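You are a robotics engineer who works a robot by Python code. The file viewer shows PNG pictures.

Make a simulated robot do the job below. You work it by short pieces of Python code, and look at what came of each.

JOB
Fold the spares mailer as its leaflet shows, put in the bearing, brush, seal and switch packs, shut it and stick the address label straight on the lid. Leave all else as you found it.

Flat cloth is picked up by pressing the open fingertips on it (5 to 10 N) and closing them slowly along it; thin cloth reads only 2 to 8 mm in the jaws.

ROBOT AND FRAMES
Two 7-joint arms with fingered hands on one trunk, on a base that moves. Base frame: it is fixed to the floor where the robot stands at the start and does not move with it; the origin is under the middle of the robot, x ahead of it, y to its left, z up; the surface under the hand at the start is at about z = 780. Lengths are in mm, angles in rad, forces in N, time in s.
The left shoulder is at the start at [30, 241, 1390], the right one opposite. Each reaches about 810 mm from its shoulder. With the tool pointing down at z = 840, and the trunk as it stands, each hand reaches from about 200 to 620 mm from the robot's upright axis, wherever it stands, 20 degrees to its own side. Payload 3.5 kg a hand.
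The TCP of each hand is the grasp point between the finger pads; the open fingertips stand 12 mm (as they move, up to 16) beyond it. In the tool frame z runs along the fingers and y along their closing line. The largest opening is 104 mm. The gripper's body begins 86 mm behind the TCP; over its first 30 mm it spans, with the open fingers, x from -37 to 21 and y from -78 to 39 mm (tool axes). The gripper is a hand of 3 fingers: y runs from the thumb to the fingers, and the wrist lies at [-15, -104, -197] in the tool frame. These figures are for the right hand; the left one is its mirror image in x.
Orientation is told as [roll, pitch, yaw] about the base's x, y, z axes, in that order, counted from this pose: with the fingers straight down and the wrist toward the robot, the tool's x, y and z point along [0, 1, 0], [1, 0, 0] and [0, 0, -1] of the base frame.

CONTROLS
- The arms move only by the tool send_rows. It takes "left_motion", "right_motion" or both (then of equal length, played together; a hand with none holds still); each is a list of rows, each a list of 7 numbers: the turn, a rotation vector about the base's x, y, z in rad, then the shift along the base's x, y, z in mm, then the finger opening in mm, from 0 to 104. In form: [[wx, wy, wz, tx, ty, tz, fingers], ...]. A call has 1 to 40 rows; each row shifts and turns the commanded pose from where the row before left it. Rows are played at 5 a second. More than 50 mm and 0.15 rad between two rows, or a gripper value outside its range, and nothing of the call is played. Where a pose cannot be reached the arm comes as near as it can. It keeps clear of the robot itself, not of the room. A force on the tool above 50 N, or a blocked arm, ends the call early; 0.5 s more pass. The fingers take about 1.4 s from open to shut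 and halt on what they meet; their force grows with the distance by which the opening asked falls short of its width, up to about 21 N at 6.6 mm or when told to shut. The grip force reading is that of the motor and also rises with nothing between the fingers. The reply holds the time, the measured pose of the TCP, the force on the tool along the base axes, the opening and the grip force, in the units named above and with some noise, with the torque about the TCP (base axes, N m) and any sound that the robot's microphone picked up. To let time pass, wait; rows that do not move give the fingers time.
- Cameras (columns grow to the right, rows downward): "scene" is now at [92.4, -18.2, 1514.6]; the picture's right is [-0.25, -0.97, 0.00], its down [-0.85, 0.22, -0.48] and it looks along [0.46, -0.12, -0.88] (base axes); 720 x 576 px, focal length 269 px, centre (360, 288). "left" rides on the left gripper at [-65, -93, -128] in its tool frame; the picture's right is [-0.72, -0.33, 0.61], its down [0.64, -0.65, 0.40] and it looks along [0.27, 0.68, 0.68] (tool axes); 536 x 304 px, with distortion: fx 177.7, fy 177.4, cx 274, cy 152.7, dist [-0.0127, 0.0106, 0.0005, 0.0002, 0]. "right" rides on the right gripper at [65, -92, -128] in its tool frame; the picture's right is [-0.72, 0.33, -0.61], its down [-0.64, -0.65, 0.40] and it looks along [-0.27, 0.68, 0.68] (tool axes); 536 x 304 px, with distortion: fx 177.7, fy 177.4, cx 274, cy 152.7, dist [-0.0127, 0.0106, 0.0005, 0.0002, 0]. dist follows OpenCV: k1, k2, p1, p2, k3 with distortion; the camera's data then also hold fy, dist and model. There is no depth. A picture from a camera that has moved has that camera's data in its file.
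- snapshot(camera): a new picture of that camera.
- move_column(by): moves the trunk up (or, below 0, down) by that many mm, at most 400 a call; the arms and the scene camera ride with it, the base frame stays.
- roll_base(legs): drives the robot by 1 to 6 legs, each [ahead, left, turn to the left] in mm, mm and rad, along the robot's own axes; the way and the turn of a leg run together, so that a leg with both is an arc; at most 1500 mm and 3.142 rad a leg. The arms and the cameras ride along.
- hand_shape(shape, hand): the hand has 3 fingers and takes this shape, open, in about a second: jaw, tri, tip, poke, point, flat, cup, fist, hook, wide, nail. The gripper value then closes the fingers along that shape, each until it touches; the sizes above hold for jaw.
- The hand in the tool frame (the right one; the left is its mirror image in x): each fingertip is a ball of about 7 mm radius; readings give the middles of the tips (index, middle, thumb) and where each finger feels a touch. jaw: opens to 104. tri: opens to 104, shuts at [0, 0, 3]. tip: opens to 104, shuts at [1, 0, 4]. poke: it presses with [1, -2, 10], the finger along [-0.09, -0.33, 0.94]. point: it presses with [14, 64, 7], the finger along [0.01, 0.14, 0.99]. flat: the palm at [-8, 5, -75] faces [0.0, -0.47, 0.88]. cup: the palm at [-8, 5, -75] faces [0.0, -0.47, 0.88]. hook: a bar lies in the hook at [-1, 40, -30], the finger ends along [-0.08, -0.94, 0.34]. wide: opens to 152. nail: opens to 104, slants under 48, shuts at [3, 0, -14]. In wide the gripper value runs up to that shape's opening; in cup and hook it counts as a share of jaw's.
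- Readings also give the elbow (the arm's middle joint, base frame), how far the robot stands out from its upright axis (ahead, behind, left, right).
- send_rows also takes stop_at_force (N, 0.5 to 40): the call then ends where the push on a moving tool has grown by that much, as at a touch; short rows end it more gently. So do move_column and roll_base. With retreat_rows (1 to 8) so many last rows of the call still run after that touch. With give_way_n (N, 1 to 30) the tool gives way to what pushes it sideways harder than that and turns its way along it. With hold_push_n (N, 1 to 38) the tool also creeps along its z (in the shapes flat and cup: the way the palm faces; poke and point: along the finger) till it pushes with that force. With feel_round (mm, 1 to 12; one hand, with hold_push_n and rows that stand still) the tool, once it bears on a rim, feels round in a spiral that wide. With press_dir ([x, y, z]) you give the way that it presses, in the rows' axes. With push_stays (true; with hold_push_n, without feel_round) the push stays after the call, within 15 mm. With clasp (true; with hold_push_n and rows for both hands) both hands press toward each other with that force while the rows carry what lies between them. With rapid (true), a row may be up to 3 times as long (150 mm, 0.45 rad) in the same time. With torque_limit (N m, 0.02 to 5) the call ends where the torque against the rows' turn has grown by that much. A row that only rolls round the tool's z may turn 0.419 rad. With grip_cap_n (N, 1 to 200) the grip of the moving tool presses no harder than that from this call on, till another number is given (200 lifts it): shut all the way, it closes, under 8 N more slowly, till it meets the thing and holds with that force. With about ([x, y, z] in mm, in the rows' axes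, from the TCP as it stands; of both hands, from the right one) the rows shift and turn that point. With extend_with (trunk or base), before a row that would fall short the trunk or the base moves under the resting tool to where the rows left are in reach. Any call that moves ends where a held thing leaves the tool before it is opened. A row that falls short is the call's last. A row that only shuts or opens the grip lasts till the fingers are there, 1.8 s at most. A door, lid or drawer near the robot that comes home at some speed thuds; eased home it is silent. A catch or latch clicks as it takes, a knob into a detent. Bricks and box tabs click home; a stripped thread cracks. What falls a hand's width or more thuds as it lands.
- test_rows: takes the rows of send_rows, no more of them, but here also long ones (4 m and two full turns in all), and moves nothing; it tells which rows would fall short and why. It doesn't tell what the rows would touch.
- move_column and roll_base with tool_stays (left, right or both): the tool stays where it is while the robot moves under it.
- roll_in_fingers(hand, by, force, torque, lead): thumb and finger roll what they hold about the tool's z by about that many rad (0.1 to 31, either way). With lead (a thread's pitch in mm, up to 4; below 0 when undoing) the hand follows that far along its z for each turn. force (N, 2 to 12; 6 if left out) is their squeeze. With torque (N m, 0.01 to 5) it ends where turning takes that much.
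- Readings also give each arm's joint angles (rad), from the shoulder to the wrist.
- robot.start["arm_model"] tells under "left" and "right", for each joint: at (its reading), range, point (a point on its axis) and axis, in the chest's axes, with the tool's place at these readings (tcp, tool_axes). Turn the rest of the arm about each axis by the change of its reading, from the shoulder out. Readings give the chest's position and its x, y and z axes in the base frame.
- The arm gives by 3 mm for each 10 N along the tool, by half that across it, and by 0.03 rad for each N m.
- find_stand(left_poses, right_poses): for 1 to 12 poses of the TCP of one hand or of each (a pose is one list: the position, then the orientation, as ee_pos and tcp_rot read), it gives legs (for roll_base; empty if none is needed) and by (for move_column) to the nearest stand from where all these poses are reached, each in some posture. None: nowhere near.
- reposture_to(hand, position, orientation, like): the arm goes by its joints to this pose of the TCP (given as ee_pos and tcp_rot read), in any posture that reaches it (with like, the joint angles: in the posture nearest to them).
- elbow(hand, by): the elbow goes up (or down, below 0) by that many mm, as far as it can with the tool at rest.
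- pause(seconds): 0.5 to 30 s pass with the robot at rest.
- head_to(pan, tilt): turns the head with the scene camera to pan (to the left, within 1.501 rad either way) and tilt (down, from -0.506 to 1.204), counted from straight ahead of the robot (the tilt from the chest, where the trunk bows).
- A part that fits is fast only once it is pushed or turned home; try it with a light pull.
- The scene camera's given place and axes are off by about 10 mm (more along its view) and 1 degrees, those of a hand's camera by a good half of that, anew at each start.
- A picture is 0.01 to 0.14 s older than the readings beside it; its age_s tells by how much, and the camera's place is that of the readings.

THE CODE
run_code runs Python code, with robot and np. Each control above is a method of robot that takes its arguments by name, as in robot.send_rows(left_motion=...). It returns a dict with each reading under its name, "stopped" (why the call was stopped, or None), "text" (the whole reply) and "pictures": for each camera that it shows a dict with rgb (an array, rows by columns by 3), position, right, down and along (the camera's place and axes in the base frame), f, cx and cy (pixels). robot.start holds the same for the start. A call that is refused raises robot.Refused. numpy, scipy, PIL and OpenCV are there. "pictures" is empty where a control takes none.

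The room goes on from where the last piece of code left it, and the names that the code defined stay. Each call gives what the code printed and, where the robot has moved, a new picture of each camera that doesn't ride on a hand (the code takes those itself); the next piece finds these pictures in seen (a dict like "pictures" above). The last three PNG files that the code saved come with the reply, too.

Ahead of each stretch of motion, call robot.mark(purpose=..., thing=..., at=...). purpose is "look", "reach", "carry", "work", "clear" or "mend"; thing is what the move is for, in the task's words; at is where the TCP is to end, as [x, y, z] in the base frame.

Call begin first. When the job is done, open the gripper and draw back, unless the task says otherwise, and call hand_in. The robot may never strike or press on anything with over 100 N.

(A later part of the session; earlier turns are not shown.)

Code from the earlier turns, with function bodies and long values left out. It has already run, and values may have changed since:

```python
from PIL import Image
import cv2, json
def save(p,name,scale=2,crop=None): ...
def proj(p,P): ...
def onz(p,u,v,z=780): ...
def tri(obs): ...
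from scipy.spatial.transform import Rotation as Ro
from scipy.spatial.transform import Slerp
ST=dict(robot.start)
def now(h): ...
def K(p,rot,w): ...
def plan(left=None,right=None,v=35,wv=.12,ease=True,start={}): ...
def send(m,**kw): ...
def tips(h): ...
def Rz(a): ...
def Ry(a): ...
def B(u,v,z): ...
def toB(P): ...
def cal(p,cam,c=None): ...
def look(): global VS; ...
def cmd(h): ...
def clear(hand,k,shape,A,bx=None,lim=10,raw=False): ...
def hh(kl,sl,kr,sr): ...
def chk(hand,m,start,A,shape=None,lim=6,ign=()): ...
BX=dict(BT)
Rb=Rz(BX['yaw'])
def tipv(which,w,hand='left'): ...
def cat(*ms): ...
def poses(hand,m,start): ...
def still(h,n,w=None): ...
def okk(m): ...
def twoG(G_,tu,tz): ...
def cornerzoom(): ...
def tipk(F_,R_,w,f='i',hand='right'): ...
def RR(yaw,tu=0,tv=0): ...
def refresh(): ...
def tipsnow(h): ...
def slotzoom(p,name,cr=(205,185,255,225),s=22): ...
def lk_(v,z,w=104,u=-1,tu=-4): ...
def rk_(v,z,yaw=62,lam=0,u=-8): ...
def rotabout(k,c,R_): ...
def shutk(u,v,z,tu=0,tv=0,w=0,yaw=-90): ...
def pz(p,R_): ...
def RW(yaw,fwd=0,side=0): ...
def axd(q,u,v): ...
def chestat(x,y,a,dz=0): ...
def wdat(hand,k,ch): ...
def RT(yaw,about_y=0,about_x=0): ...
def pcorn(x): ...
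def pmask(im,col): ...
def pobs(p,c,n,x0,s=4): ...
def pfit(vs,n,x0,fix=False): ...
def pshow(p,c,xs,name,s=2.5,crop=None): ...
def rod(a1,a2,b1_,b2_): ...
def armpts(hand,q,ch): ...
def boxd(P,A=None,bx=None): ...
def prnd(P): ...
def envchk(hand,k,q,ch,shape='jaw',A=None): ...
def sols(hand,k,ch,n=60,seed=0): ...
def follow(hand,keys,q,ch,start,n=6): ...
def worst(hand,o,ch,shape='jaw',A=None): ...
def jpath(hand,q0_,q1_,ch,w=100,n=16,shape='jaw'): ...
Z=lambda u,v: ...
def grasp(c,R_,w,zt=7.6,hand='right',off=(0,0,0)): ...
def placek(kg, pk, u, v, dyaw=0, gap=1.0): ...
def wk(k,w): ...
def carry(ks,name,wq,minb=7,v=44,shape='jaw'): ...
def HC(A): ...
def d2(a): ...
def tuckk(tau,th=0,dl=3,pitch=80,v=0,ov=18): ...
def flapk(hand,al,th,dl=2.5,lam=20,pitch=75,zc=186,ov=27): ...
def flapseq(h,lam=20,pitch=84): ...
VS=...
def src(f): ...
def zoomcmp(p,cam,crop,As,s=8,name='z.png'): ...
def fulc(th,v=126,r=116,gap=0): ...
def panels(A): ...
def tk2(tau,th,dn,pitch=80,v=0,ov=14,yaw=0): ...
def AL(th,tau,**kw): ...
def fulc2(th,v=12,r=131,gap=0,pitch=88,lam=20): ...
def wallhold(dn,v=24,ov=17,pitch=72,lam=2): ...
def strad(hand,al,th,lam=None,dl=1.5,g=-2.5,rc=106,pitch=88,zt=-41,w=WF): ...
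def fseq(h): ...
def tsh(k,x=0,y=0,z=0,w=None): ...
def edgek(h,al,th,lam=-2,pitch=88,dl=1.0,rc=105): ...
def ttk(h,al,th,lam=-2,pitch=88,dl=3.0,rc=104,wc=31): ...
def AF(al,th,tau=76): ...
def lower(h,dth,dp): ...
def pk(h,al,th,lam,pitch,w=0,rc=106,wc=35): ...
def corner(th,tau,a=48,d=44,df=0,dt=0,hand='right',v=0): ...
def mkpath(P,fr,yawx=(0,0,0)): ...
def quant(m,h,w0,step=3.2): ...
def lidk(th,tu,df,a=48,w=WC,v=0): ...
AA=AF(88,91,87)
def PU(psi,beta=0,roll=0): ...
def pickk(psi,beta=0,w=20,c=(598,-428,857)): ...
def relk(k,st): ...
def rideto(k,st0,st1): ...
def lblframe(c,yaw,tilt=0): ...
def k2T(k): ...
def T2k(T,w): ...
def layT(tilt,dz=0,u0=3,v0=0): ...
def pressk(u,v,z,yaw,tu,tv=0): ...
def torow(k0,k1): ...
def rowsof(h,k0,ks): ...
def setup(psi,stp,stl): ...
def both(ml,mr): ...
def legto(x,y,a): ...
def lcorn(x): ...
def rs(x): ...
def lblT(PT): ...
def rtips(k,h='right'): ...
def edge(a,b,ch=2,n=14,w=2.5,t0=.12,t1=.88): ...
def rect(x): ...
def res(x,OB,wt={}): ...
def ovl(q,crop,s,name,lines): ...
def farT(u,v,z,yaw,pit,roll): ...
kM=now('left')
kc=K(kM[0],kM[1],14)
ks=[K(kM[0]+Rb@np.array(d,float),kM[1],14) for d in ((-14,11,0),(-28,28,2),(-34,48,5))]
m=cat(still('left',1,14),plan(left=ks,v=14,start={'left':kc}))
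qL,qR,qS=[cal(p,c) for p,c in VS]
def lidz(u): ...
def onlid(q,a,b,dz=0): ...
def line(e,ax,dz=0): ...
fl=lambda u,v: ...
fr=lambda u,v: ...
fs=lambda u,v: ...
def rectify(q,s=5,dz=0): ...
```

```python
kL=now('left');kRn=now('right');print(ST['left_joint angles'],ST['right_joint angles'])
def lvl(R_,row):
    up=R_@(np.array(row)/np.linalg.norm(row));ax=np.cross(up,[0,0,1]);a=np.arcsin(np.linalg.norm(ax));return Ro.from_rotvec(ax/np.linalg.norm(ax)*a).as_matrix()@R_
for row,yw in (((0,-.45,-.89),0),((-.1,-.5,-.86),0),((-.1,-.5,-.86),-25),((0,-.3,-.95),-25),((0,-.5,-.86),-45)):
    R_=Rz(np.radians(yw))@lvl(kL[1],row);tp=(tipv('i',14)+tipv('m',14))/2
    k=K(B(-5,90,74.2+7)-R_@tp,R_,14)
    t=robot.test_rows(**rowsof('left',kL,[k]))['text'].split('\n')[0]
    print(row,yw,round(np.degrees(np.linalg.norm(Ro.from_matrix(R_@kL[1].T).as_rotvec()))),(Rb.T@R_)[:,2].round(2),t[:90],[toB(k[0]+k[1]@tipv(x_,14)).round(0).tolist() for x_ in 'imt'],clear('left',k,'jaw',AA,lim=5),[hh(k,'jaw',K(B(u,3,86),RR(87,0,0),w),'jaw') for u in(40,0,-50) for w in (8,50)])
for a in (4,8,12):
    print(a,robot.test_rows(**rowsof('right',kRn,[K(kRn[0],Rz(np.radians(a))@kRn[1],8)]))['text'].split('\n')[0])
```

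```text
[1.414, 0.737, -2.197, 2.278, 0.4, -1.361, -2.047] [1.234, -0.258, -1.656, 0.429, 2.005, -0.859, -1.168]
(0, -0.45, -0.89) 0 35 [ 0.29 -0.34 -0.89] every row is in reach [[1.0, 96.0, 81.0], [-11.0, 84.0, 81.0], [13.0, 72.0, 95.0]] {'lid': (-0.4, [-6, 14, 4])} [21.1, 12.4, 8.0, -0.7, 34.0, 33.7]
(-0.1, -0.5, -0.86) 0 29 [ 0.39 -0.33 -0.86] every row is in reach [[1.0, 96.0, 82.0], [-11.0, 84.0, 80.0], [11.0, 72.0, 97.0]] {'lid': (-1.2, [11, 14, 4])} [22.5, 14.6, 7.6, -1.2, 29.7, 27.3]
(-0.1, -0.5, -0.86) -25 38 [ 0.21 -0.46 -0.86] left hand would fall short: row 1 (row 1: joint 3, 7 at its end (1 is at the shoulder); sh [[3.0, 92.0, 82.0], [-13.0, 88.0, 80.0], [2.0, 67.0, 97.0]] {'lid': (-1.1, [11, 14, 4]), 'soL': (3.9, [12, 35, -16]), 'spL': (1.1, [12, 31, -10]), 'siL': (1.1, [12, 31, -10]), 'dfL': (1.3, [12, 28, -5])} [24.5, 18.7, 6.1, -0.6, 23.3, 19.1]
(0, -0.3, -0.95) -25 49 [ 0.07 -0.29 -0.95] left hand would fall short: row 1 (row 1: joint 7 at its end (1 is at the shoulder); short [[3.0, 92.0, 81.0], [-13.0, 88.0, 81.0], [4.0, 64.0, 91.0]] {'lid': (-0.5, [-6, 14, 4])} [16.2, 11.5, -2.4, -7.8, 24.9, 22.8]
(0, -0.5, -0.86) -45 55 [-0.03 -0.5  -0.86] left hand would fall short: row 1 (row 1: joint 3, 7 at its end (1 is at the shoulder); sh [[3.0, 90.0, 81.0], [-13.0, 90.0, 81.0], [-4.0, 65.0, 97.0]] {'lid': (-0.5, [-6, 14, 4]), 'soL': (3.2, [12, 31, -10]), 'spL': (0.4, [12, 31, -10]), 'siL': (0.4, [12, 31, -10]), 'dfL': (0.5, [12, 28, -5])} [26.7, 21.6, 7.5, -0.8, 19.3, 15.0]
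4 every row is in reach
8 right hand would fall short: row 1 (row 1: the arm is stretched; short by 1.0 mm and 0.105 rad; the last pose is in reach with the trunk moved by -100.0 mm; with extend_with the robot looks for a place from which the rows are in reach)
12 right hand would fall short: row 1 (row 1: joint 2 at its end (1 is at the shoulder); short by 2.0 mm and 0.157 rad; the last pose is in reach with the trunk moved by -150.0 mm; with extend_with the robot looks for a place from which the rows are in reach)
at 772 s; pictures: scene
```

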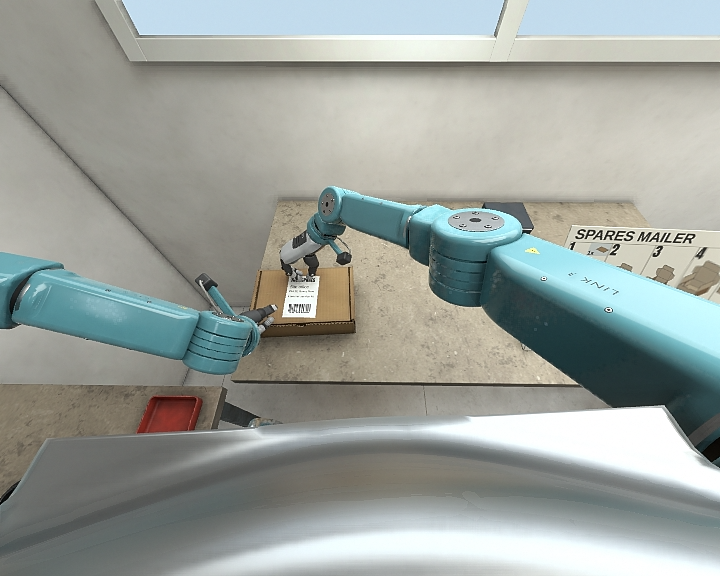

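```python
for row,yw,u0,v0,w in (((-.1,-.5,-.86),0,-5,98,0),((-.1,-.5,-.86),0,30,98,0),((-.1,-.5,-.86),0,-45,98,0),((-.2,-.55,-.81),0,20,98,0),((-.1,-.5,-.86),0,20,115,0),((-.2,-.6,-.77),0,10,115,0)):
    R_=Rz(np.radians(yw))@lvl(kL[1],row);tp=(tipv('i',w)+tipv('m',w))/2
    k=K(B(u0,v0,(lidz(u0) if v0<110 else 77)+7)-R_@tp,R_,w)
    t=robot.test_rows(**rowsof('left',kL,[k]))['text'].split('\n')[0]
    print(row,u0,v0,round(np.degrees(np.linalg.norm(Ro.from_matrix(R_@kL[1].T).as_rotvec()))),t[:90],[toB(k[0]+k[1]@tipv(x_,w)).round(0).tolist() for x_ in 'imt'],clear('left',k,'jaw',AA,lim=3),[hh(k,'jaw',K(B(u,3,86),RR(87,0,0),w_),'jaw') for u in(40,20,0,-25,-50) for w_ in (44,)])
for a,tu in ((5,-3),(8,-4),(8,-7),(12,-8)):
    print(a,tu,robot.test_rows(**rowsof('right',kRn,[K(kRn[0],Rb@Ry(np.radians(tu))@Rb.T@Rz(np.radians(a))@kRn[1],8)]))['text'].split('\n')[0][:100])
print(toB(cmd('right')[0]),toB(kRn[0]),toB(tips('right')))
```

```text
(-0.1, -0.5, -0.86) -5 98 29 every row is in reach [[1.0, 104.0, 82.0], [-11.0, 92.0, 80.0], [4.0, 90.0, 90.0]] {'lid': (-2.3, [12, 22, -4]), 'soL': (2.1, [12, 30, -14]), 'spL': (-0.9, [12, 26, -9]), 'siL': (-0.9, [12, 26, -9]), 'dfL': (-0.9, [12, 22, -4])} [31.6, 23.4, 17.1, 18.6, 33.4]
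(-0.1, -0.5, -0.86) 30 98 29 every row is in reach [[36.0, 104.0, 83.0], [24.0, 92.0, 81.0], [39.0, 90.0, 91.0]] {'lid': (-2.0, [12, 22, -4]), 'soL': (2.9, [12, 30, -14]), 'spL': (-0.2, [12, 26, -9]), 'siL': (-0.2, [12, 26, -9]), 'dfL': (-0.6, [12, 22, -4])} [18.7, 15.8, 23.4, 39.7, 44.8]
(-0.1, -0.5, -0.86) -45 98 29 every row is in reach [[-39.0, 104.0, 81.0], [-51.0, 92.0, 79.0], [-36.0, 90.0, 89.0]] {'fw': (2.7, [13, 34, -20]), 'lid': (-2.7, [12, 22, -4]), 'tk': (1.5, [12, 26, -9]), 'feL': (2.6, [12, 30, -14]), 'soL': (1.3, [12, 30, -14]), 'spL': (-1.7, [12, 26, -9]), 'siL': (-1.7, [12, 26, -9]), 'dfL': (-1.2, [12, 22, -4])} [61.5, 45.2, 31.7, 22.8, 15.9]
(-0.2, -0.55, -0.81) 20 98 22 every row is in reach [[26.0, 103.0, 84.0], [14.0, 93.0, 80.0], [28.0, 89.0, 92.0]] {'lid': (-4.2, [12, 22, -4]), 'soL': (-0.4, [13, 34, -20]), 'spL': (-2.7, [12, 30, -14]), 'siL': (-2.7, [12, 30, -14]), 'dfL': (-2.5, [12, 22, -4])} [22.6, 16.2, 16.5, 29.6, 36.5]
(-0.1, -0.5, -0.86) 20 115 29 every row is in reach [[26.0, 121.0, 85.0], [14.0, 109.0, 83.0], [29.0, 107.0, 93.0]] {'lid': (1.2, [11, 7, 4]), 'soL': (-2.2, [12, 22, -4]), 'spL': (-2.2, [12, 22, -4]), 'siL': (-1.3, [12, 14, 0]), 'dfL': (1.2, [11, 7, 4])} [38.1, 32.4, 34.2, 45.8, 57.8]
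(-0.2, -0.6, -0.77) 10 115 19 every row is in reach [[16.0, 121.0, 86.0], [4.0, 109.0, 82.0], [18.0, 107.0, 94.0]] {'lid': (0.5, [11, 7, 4]), 'soL': (-5.3, [12, 22, -4]), 'spL': (-5.3, [12, 22, -4]), 'siL': (-3.3, [12, 14, 0]), 'dfL': (0.5, [11, 7, 4])} [43.5, 37.3, 33.3, 38.6, 52.7]
5 -3 every row is in reach
8 -4 every row is in reach
8 -7 every row is in reach
12 -8 every row is in reach
[44.72 -2.13 84.29] [43.26  0.03 86.3 ] [[ 37.88  10.44  81.5 ]
 [ 54.38  11.72  82.43]
 [ 43.25 -12.07  83.09]]
at 772 s; pictures: scene
```

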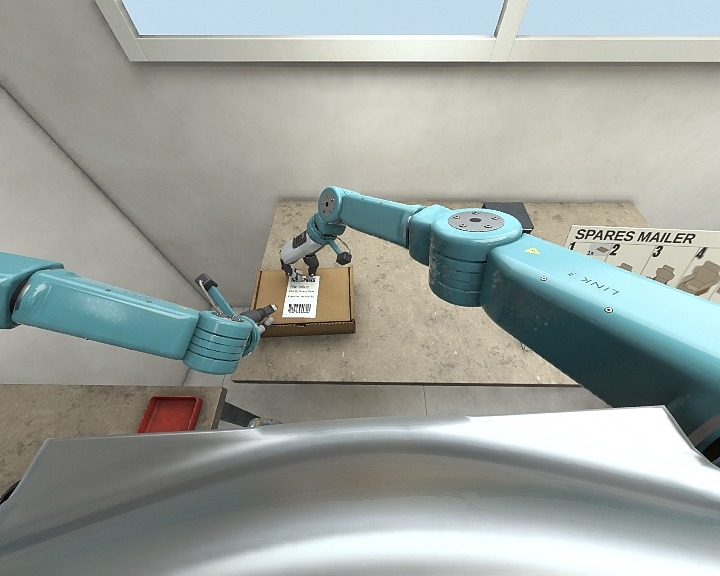

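```python
R_=lvl(kL[1],(-.03,-.46,-.88));tp=(tipv('i',0)+tipv('m',0))/2
kHo=K(B(-8,96,lidz(-8)+7+1.5)-R_@tp,R_,0);kHv=K(kHo[0]+[0,0,4],R_,0)
mid=K((kL[0]+kHv[0])/2+[0,0,10],Slerp([0,1],Ro.from_matrix([kL[1],R_]))(.6).as_matrix(),0)
m=plan(left=[mid,kHv],v=20,wv=.11)
for r_ in m['left_motion']: r_[6]=0.
chk('left',m,kL,AA,'jaw',lim=6);print([hh(k,'jaw',kRn,'jaw') for k in poses('left',m,kL)])
robot.mark(purpose="reach",thing="spares mailer (hold it down)",at=[float(v) for v in kHo[0]])
if okk(m):
    r=send(m)
    if not r['stopped']:
        r=send({'left_motion':[[0,0,0,0,0,-2,0]]+[[0,0,0,0,0,0,0]]*3},hold_push_n=8,press_dir=[0,0,-1],push_stays=True)
print(toB(tips('left')).round(1),toB(tips('right')).round(1))
look();qL,qR,qS=[cal(p,c) for p,c in VS]
for q,n in((qL,'a'),(qR,'b'),(qS,'c')): Image.fromarray(rectify(q)).save(n+'.png')
```

```text
row 6 left {'lid': (4.6, [12, 22, -4])}
[83.0, 75.6, 67.6, 58.2, 50.0, 42.8, 41.2]
7 rows: every row is in reach
t 773.5 stopped: None
  left [434.4, 240.4, 873.3] [-0.033, 0.477, 2.244] F [0.2, 0.6, -0.6] T [0.03, -0.05, 0.01] w 0.0 g 11.7
  right [481.9, 145.9, 866.6] [-0.002, -0.002, 1.548] F [-0.6, 0.2, 4.9] T [0.02, 0.02, 0.01] w 7.4 g 0.6
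  > right_touch: [[9.5, 9.3, 12.5], [-8.2, 7.1, 11.2], [3.7, -11.8, 11.2]]
  > left joints allow a turn about the tool's z of: [1.222, -4.189]
t 774.5 stopped: None
  left [435.4, 241.6, 865.3] [-0.038, 0.477, 2.243] F [-2.1, 1.7, 8.2] T [0.0, 0.03, 0.0] w 0.0 g 11.9
  right [481.7, 145.5, 866.8] [-0.004, -0.002, 1.549] F [0.2, -1.0, 5.3] T [-0.03, 0.02, -0.01] w 7.4 g 0.1
  > left_mean force: [-1.39, 0.8, 4.13]
  > right_mean force: [0.08, -0.07, 4.57]
  > right_touch: [[8.2, 8.8, 11.9], [-7.9, 6.9, 10.8], [3.6, -13.3, 12.5]]
  > left joints allow a turn about the tool's z of: [1.222, -4.189]
[[  0.8  99.1  80.7]
 [-13.1  89.2  79.4]
 [ -2.4  91.5  83.9]] [[ 39.3   8.7  82. ]
 [ 54.6  10.4  82.8]
 [ 43.  -10.   82.8]]
at 775 s; pictures: scene, a.png, b.png, c.png
```

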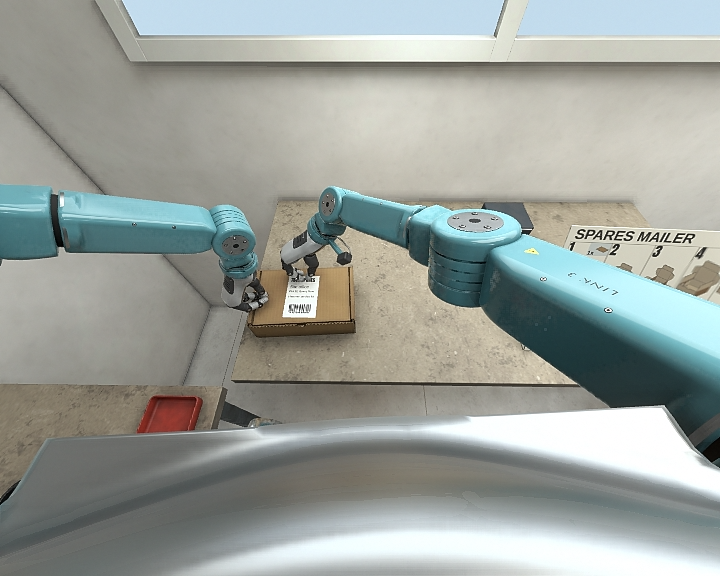

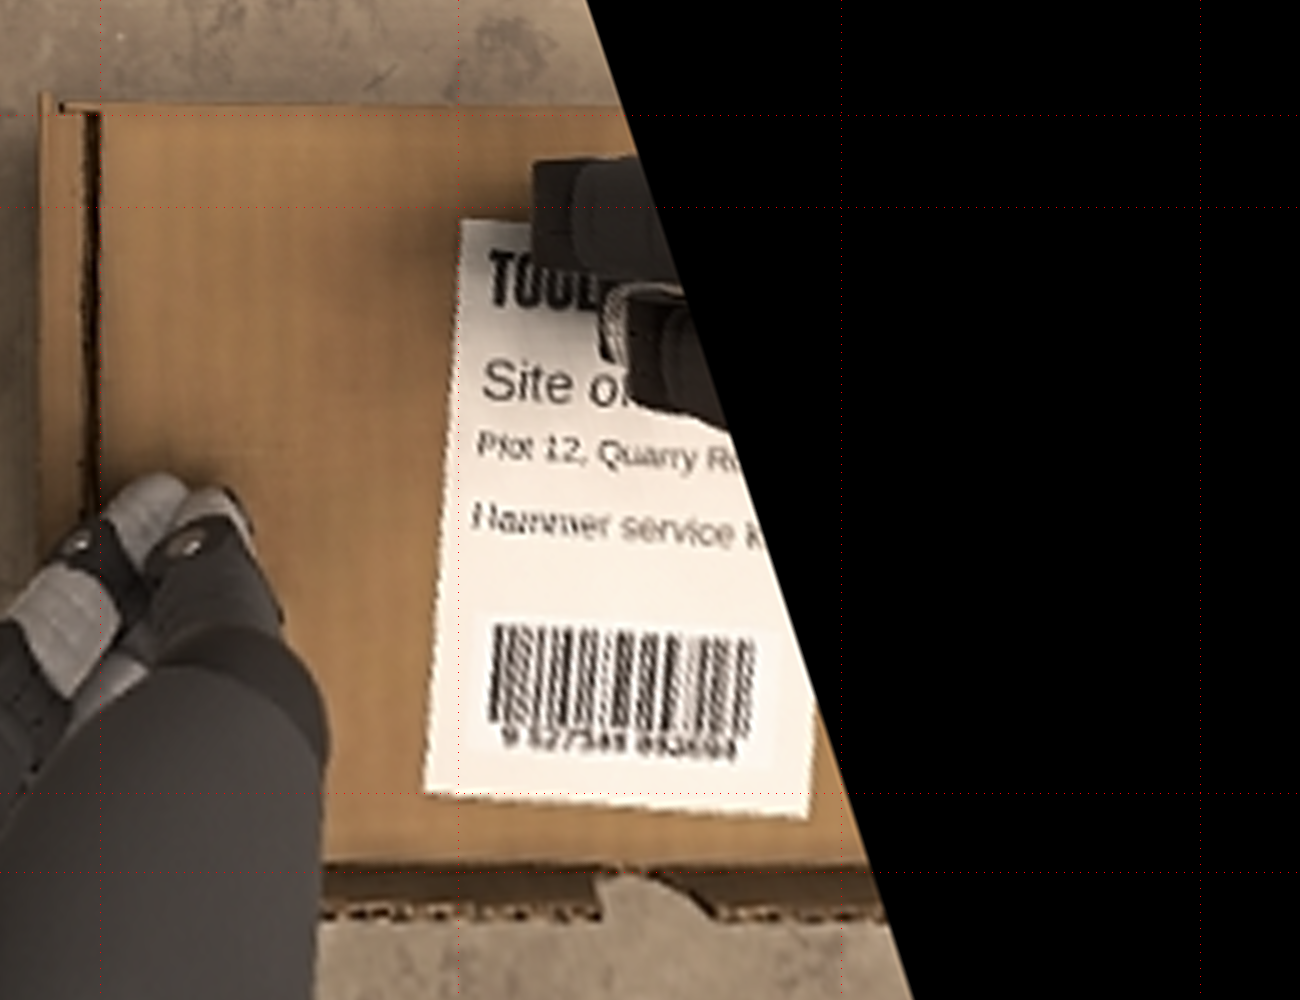

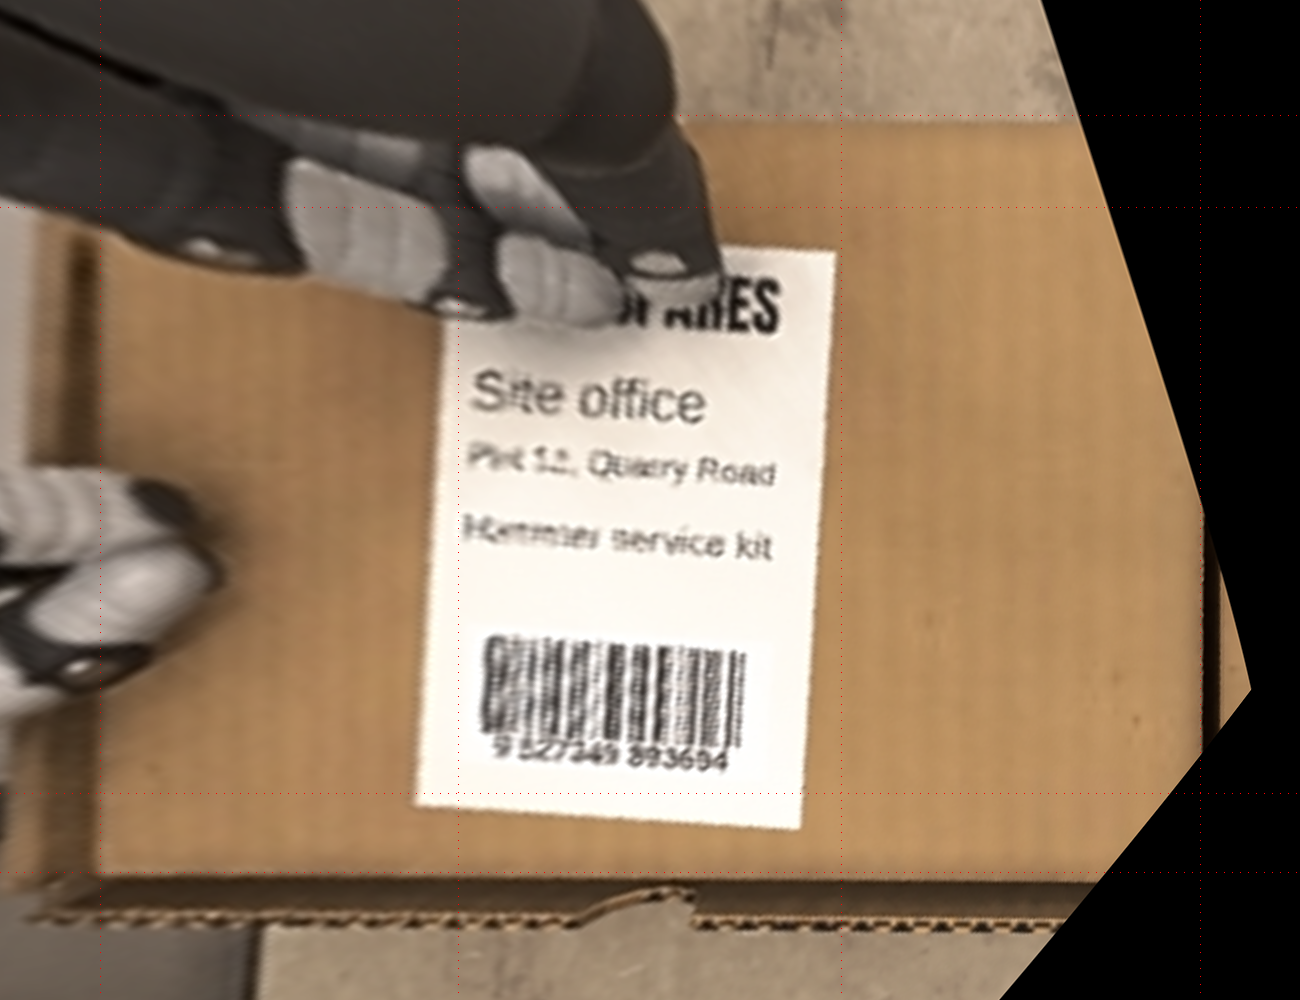

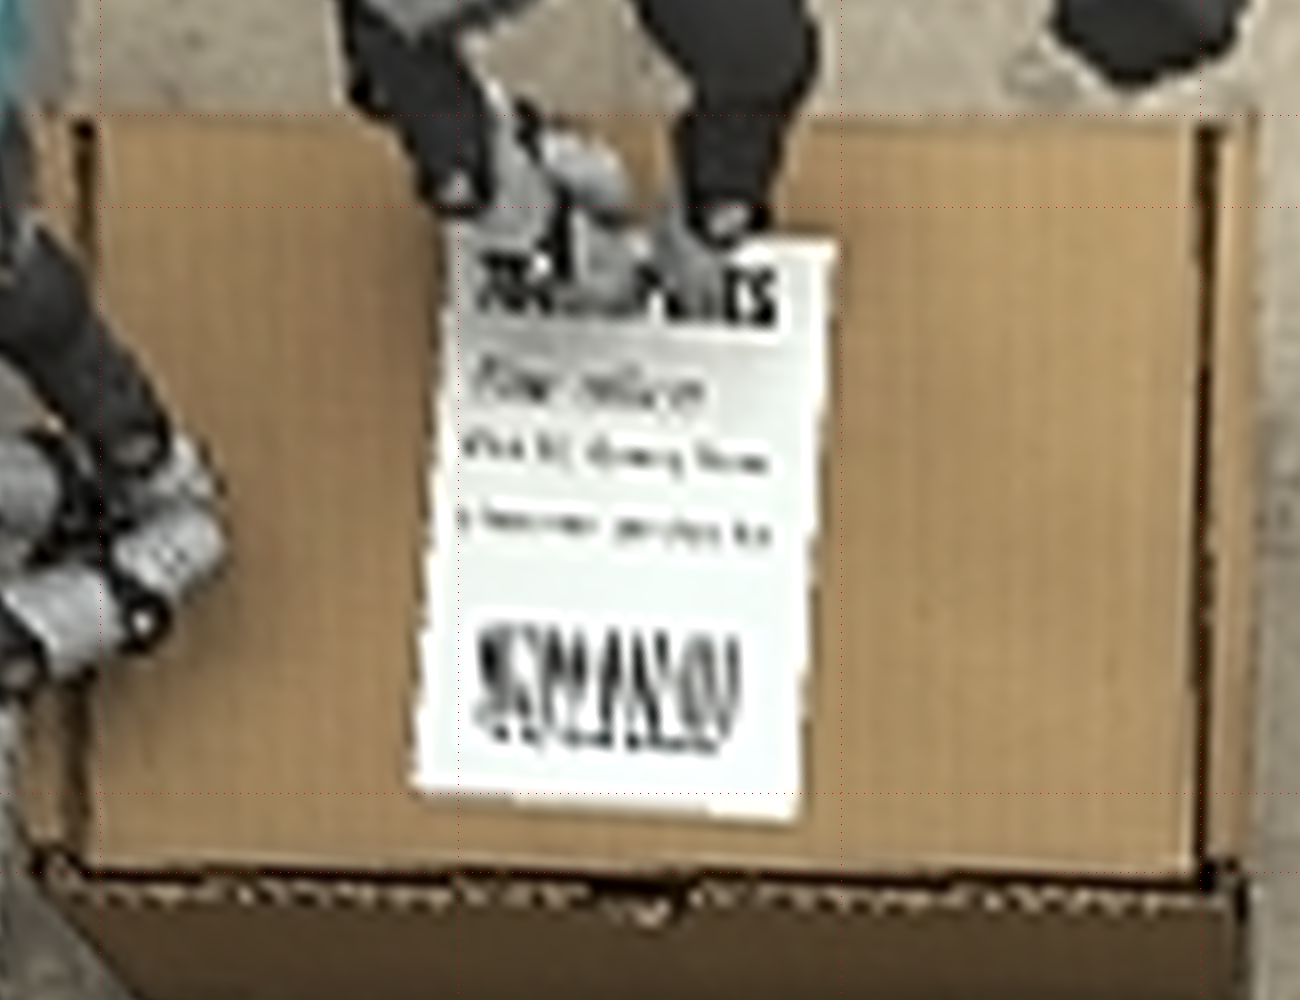

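```python
def lblang():
    global qL,qR,qS
    look();qL,qR,qS=[cal(p,c) for p,c in VS]
    def E(q,a,b,**kw):
        pa,pb=[proj(q,B(x_[0],x_[1],lidz(x_[0])+.7)) for x_ in(a,b)];e=edge((q,*pa),(q,*pb),**kw);return e
    o={}
    for nm,q in(('L',qL),('R',qR),('S',qS)):
        def ref(a,b,ax,**kw):
            for w in (5,2.5) if q is not qS else (2.5,1.8):
                an,c=line(E(q,a,b,w=w,**kw),ax,.7);t=np.tan(np.radians(an))
                a,b=[(p[0],c+t*p[0]) if ax=='u' else (c-t*p[1],p[1]) for p in(a,b)]
            return an,c
        try: o[nm]=dict(left=ref((-58,44),(20,40),'u'),near=ref((-63,-28),(-60,40),'v'),**({} if q is qL else dict(right=ref((-62,-32),(30,-36),'u'))))
        except Exception as e: o[nm]=str(e)
    return o
print(lblang())
kRn=now('right');c_=B(45,2,75.5);Rt=Rb@Ry(np.radians(-2))@Rb.T@Rz(np.radians(6))
kT=K(c_+Rt@(kRn[0]-c_),Rt@kRn[1],8)
m=cat(plan(right=[kT],v=5,wv=.03,ease=False),still('right',1))
robot.mark(purpose="work",thing="address label (square it)",at=[float(v) for v in kT[0]])
if okk(m): r=send(m,hold_push_n=5,push_stays=True)
print(lblang(),toB(tips('right')).round(1))
for q,n in((qL,'a'),(qR,'b'),(qS,'c')): Image.fromarray(rectify(q)).save(n+'.png')
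```

```text
{'L': {'left': (-3.8, 41.6), 'near': (-3.64, -61.0)}, 'R': {'left': (-3.52, 42.5), 'near': (-3.8, -63.7), 'right': (-3.47, -34.3)}, 'S': {'left': (-3.85, 43.4), 'near': (-4.46, -62.0), 'right': (-3.87, -33.2)}}
5 rows: every row is in reach
t 776.0 stopped: None
  left [435.4, 241.9, 865.0] [-0.038, 0.477, 2.243] F [-2.8, 2.0, 7.8] T [0.0, 0.03, -0.01] w 0.0 g 11.8
  right [481.9, 145.4, 867.8] [-0.038, 0.001, 1.653] F [0.8, 0.7, 5.7] T [0.01, 0.05, -0.02] w 7.4 g 0.7
  > right_touch: [[9.1, 9.6, 12.2], -, [3.7, -13.5, 12.1]]
  > right joints allow a turn about the tool's z of: [0.0, 0.0]
{'L': {'left': (-3.74, 41.6), 'near': (-3.62, -60.9)}, 'R': {'left': (-3.47, 43.9), 'near': (-3.8, -61.7), 'right': (-3.63, -32.9)}, 'S': {'left': (-3.85, 43.4), 'near': (-4.07, -62.1), 'right': (-3.84, -33.2)}} [[ 39.2   9.1  82.8]
 [ 54.8  11.3  82.8]
 [ 44.9 -11.5  84.4]]
at 776 s; pictures: scene, a.png, b.png, c.png
```

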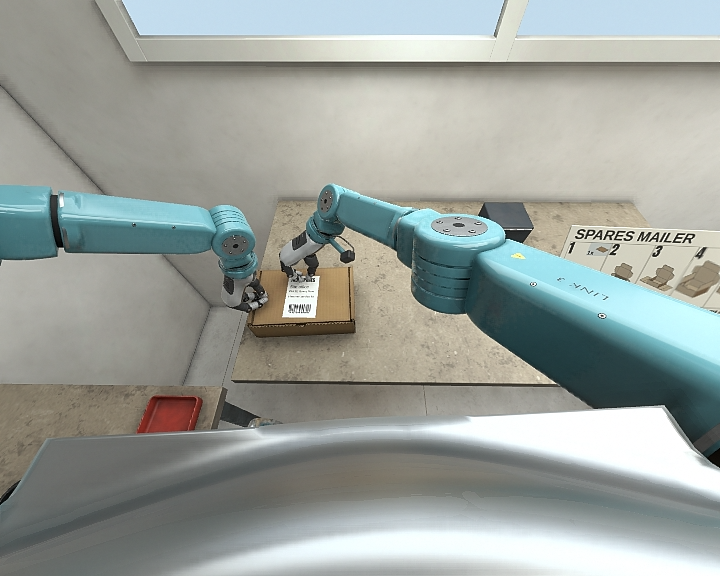

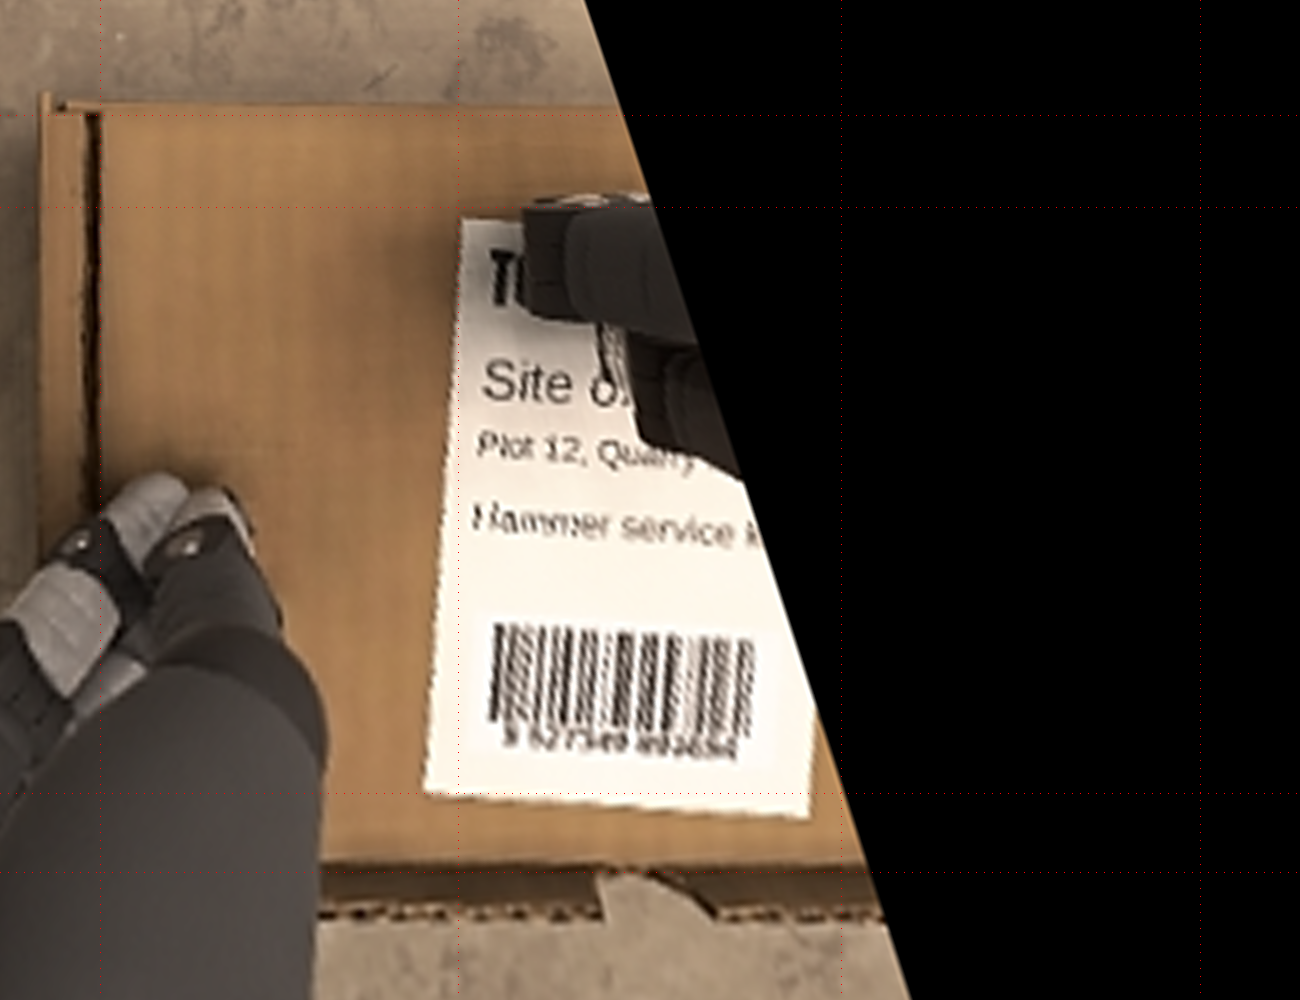

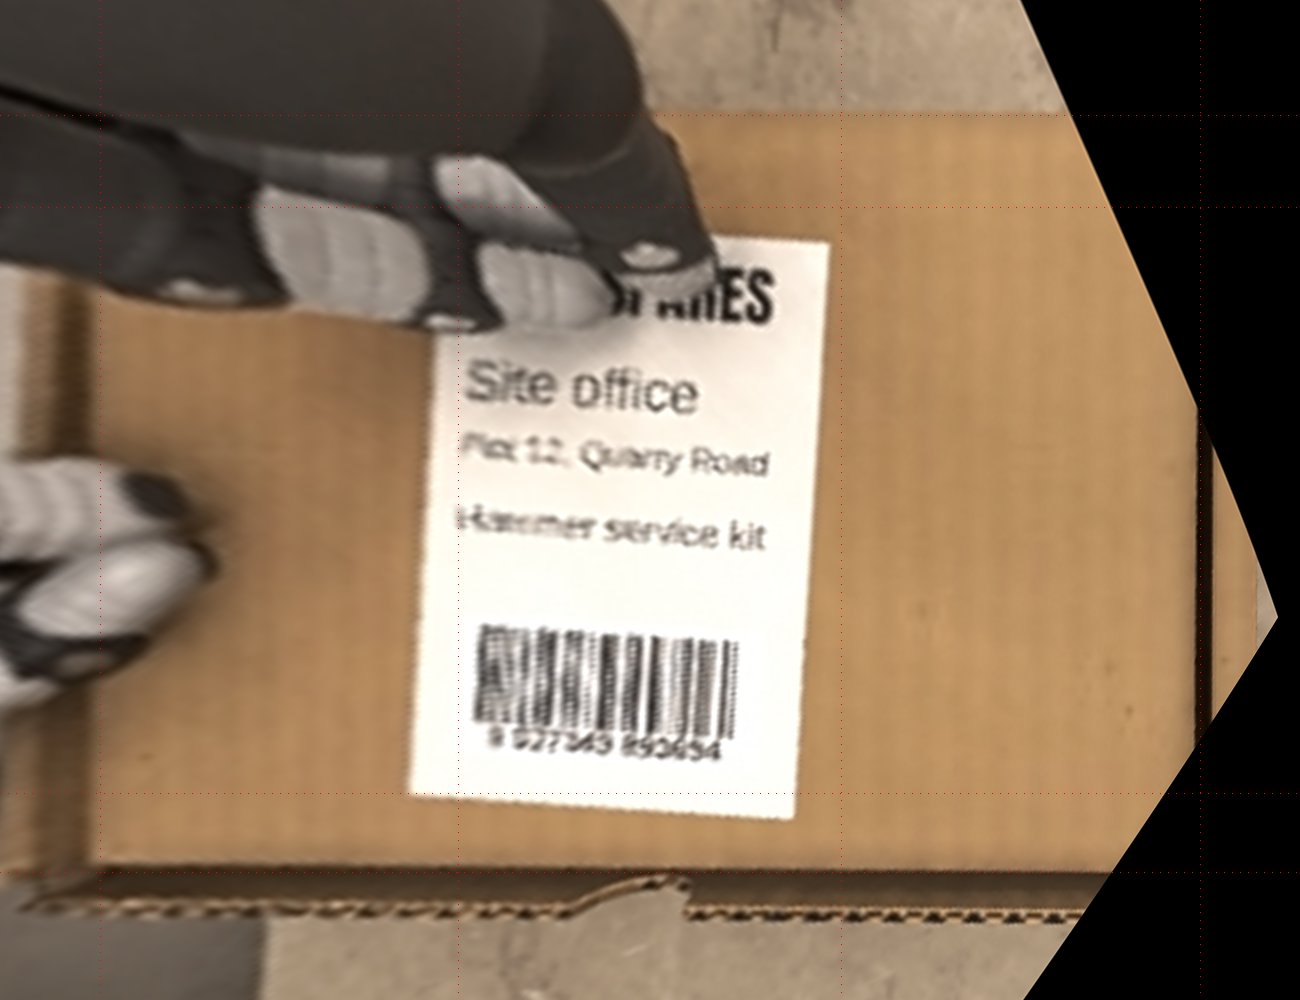

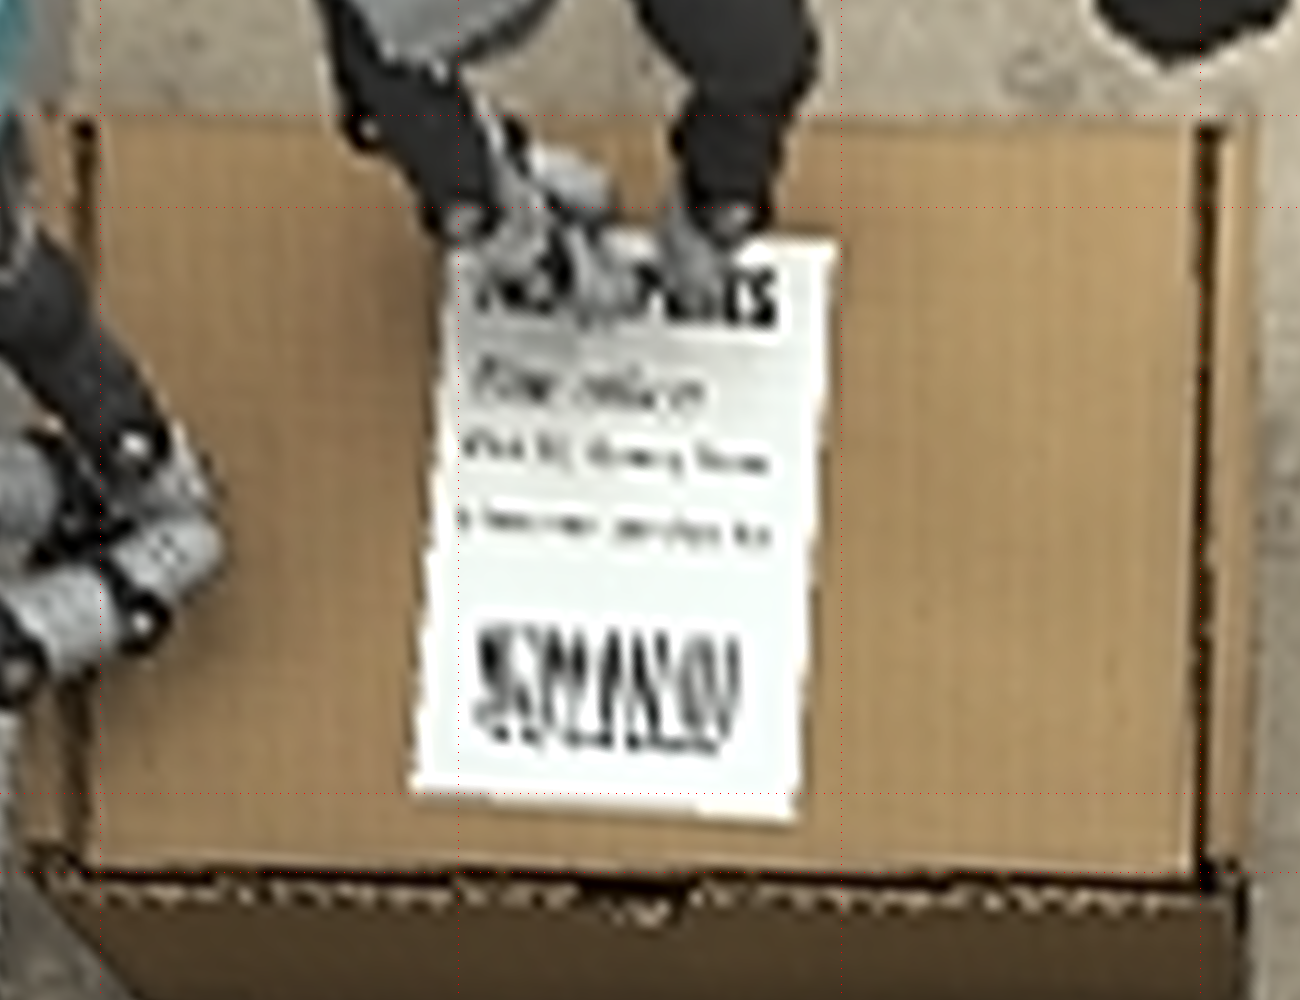

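```python
kRn=now('right');Rw=RR(87,0,0)
ks=[K(kRn[0]+[-4,0,7],kRn[1],8),K(B(0,6,99),Rw,8),K(B(-42,11,94),Rw,8),K(B(-47,11,87.5),Rw,8)]
m=plan(right=ks,v=22,wv=.1)
print([hh(now('left'),'jaw',k,'jaw') for k in poses('right',m,kRn)],[round(toB(k[0])[2]) for k in poses('right',m,kRn)])
robot.mark(purpose="mend",thing="address label (square it)",at=[float(v) for v in B(-47,3,84.5)])
if okk(m):
    r=send(m)
    if not r['stopped']:
        d=Rb@np.array([0.3,-2,0])
        m2={'right_motion':[[0,0,0,0,0,-1.5,8],[0,0,0,0,0,0,8],[0,0,0,0,0,0,8]]+[[0,0,0,*map(float,d),8]]*4+[[0,0,0,0,0,0,8]]}
        r=send(m2,hold_push_n=6,push_stays=True)
print(lblang(),toB(tips('right')).round(1))
for q,n in((qL,'a'),(qR,'b'),(qS,'c')): Image.fromarray(rectify(q)).save(n+'.png')
```

```text
[41.4, 33.4, 24.3, 21.5, 27.5, 30.1] [95, 98, 99, 98, 94, 88]
6 rows: every row is in reach
t 776.8 stopped: stopped in row 3 (right hand): the held thing left the tool; the commanded pose is now the measured one
  left [435.5, 241.7, 864.8] [-0.038, 0.478, 2.242] F [-2.2, 3.0, 7.3] T [0.03, 0.02, -0.02] w 0.0 g 11.8
  right [474.2, 145.9, 872.2] [-0.039, 0.006, 1.637] F [-0.4, 0.3, 0.0] T [-0.02, -0.03, 0.01] w 9.1 g 0.0
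  > right joints allow a turn about the tool's z of: [0.175, 0.0]
  > stopped in row 3 (right hand): the held thing left the tool; the commanded pose is now the measured one
{'L': {'left': (-3.75, 41.0), 'near': (-3.5, -61.8)}, 'R': {'left': (-3.31, 43.4), 'near': (-3.62, -61.9), 'right': (-3.33, -33.7)}, 'S': {'left': (-3.97, 43.3), 'near': (-4.68, -61.9), 'right': (-4.2, -33.5)}} [[ 30.   10.1  86.7]
 [ 46.8  11.7  87.9]
 [ 37.5 -12.3  88.8]]
at 777 s; pictures: scene, a.png, b.png, c.png
```

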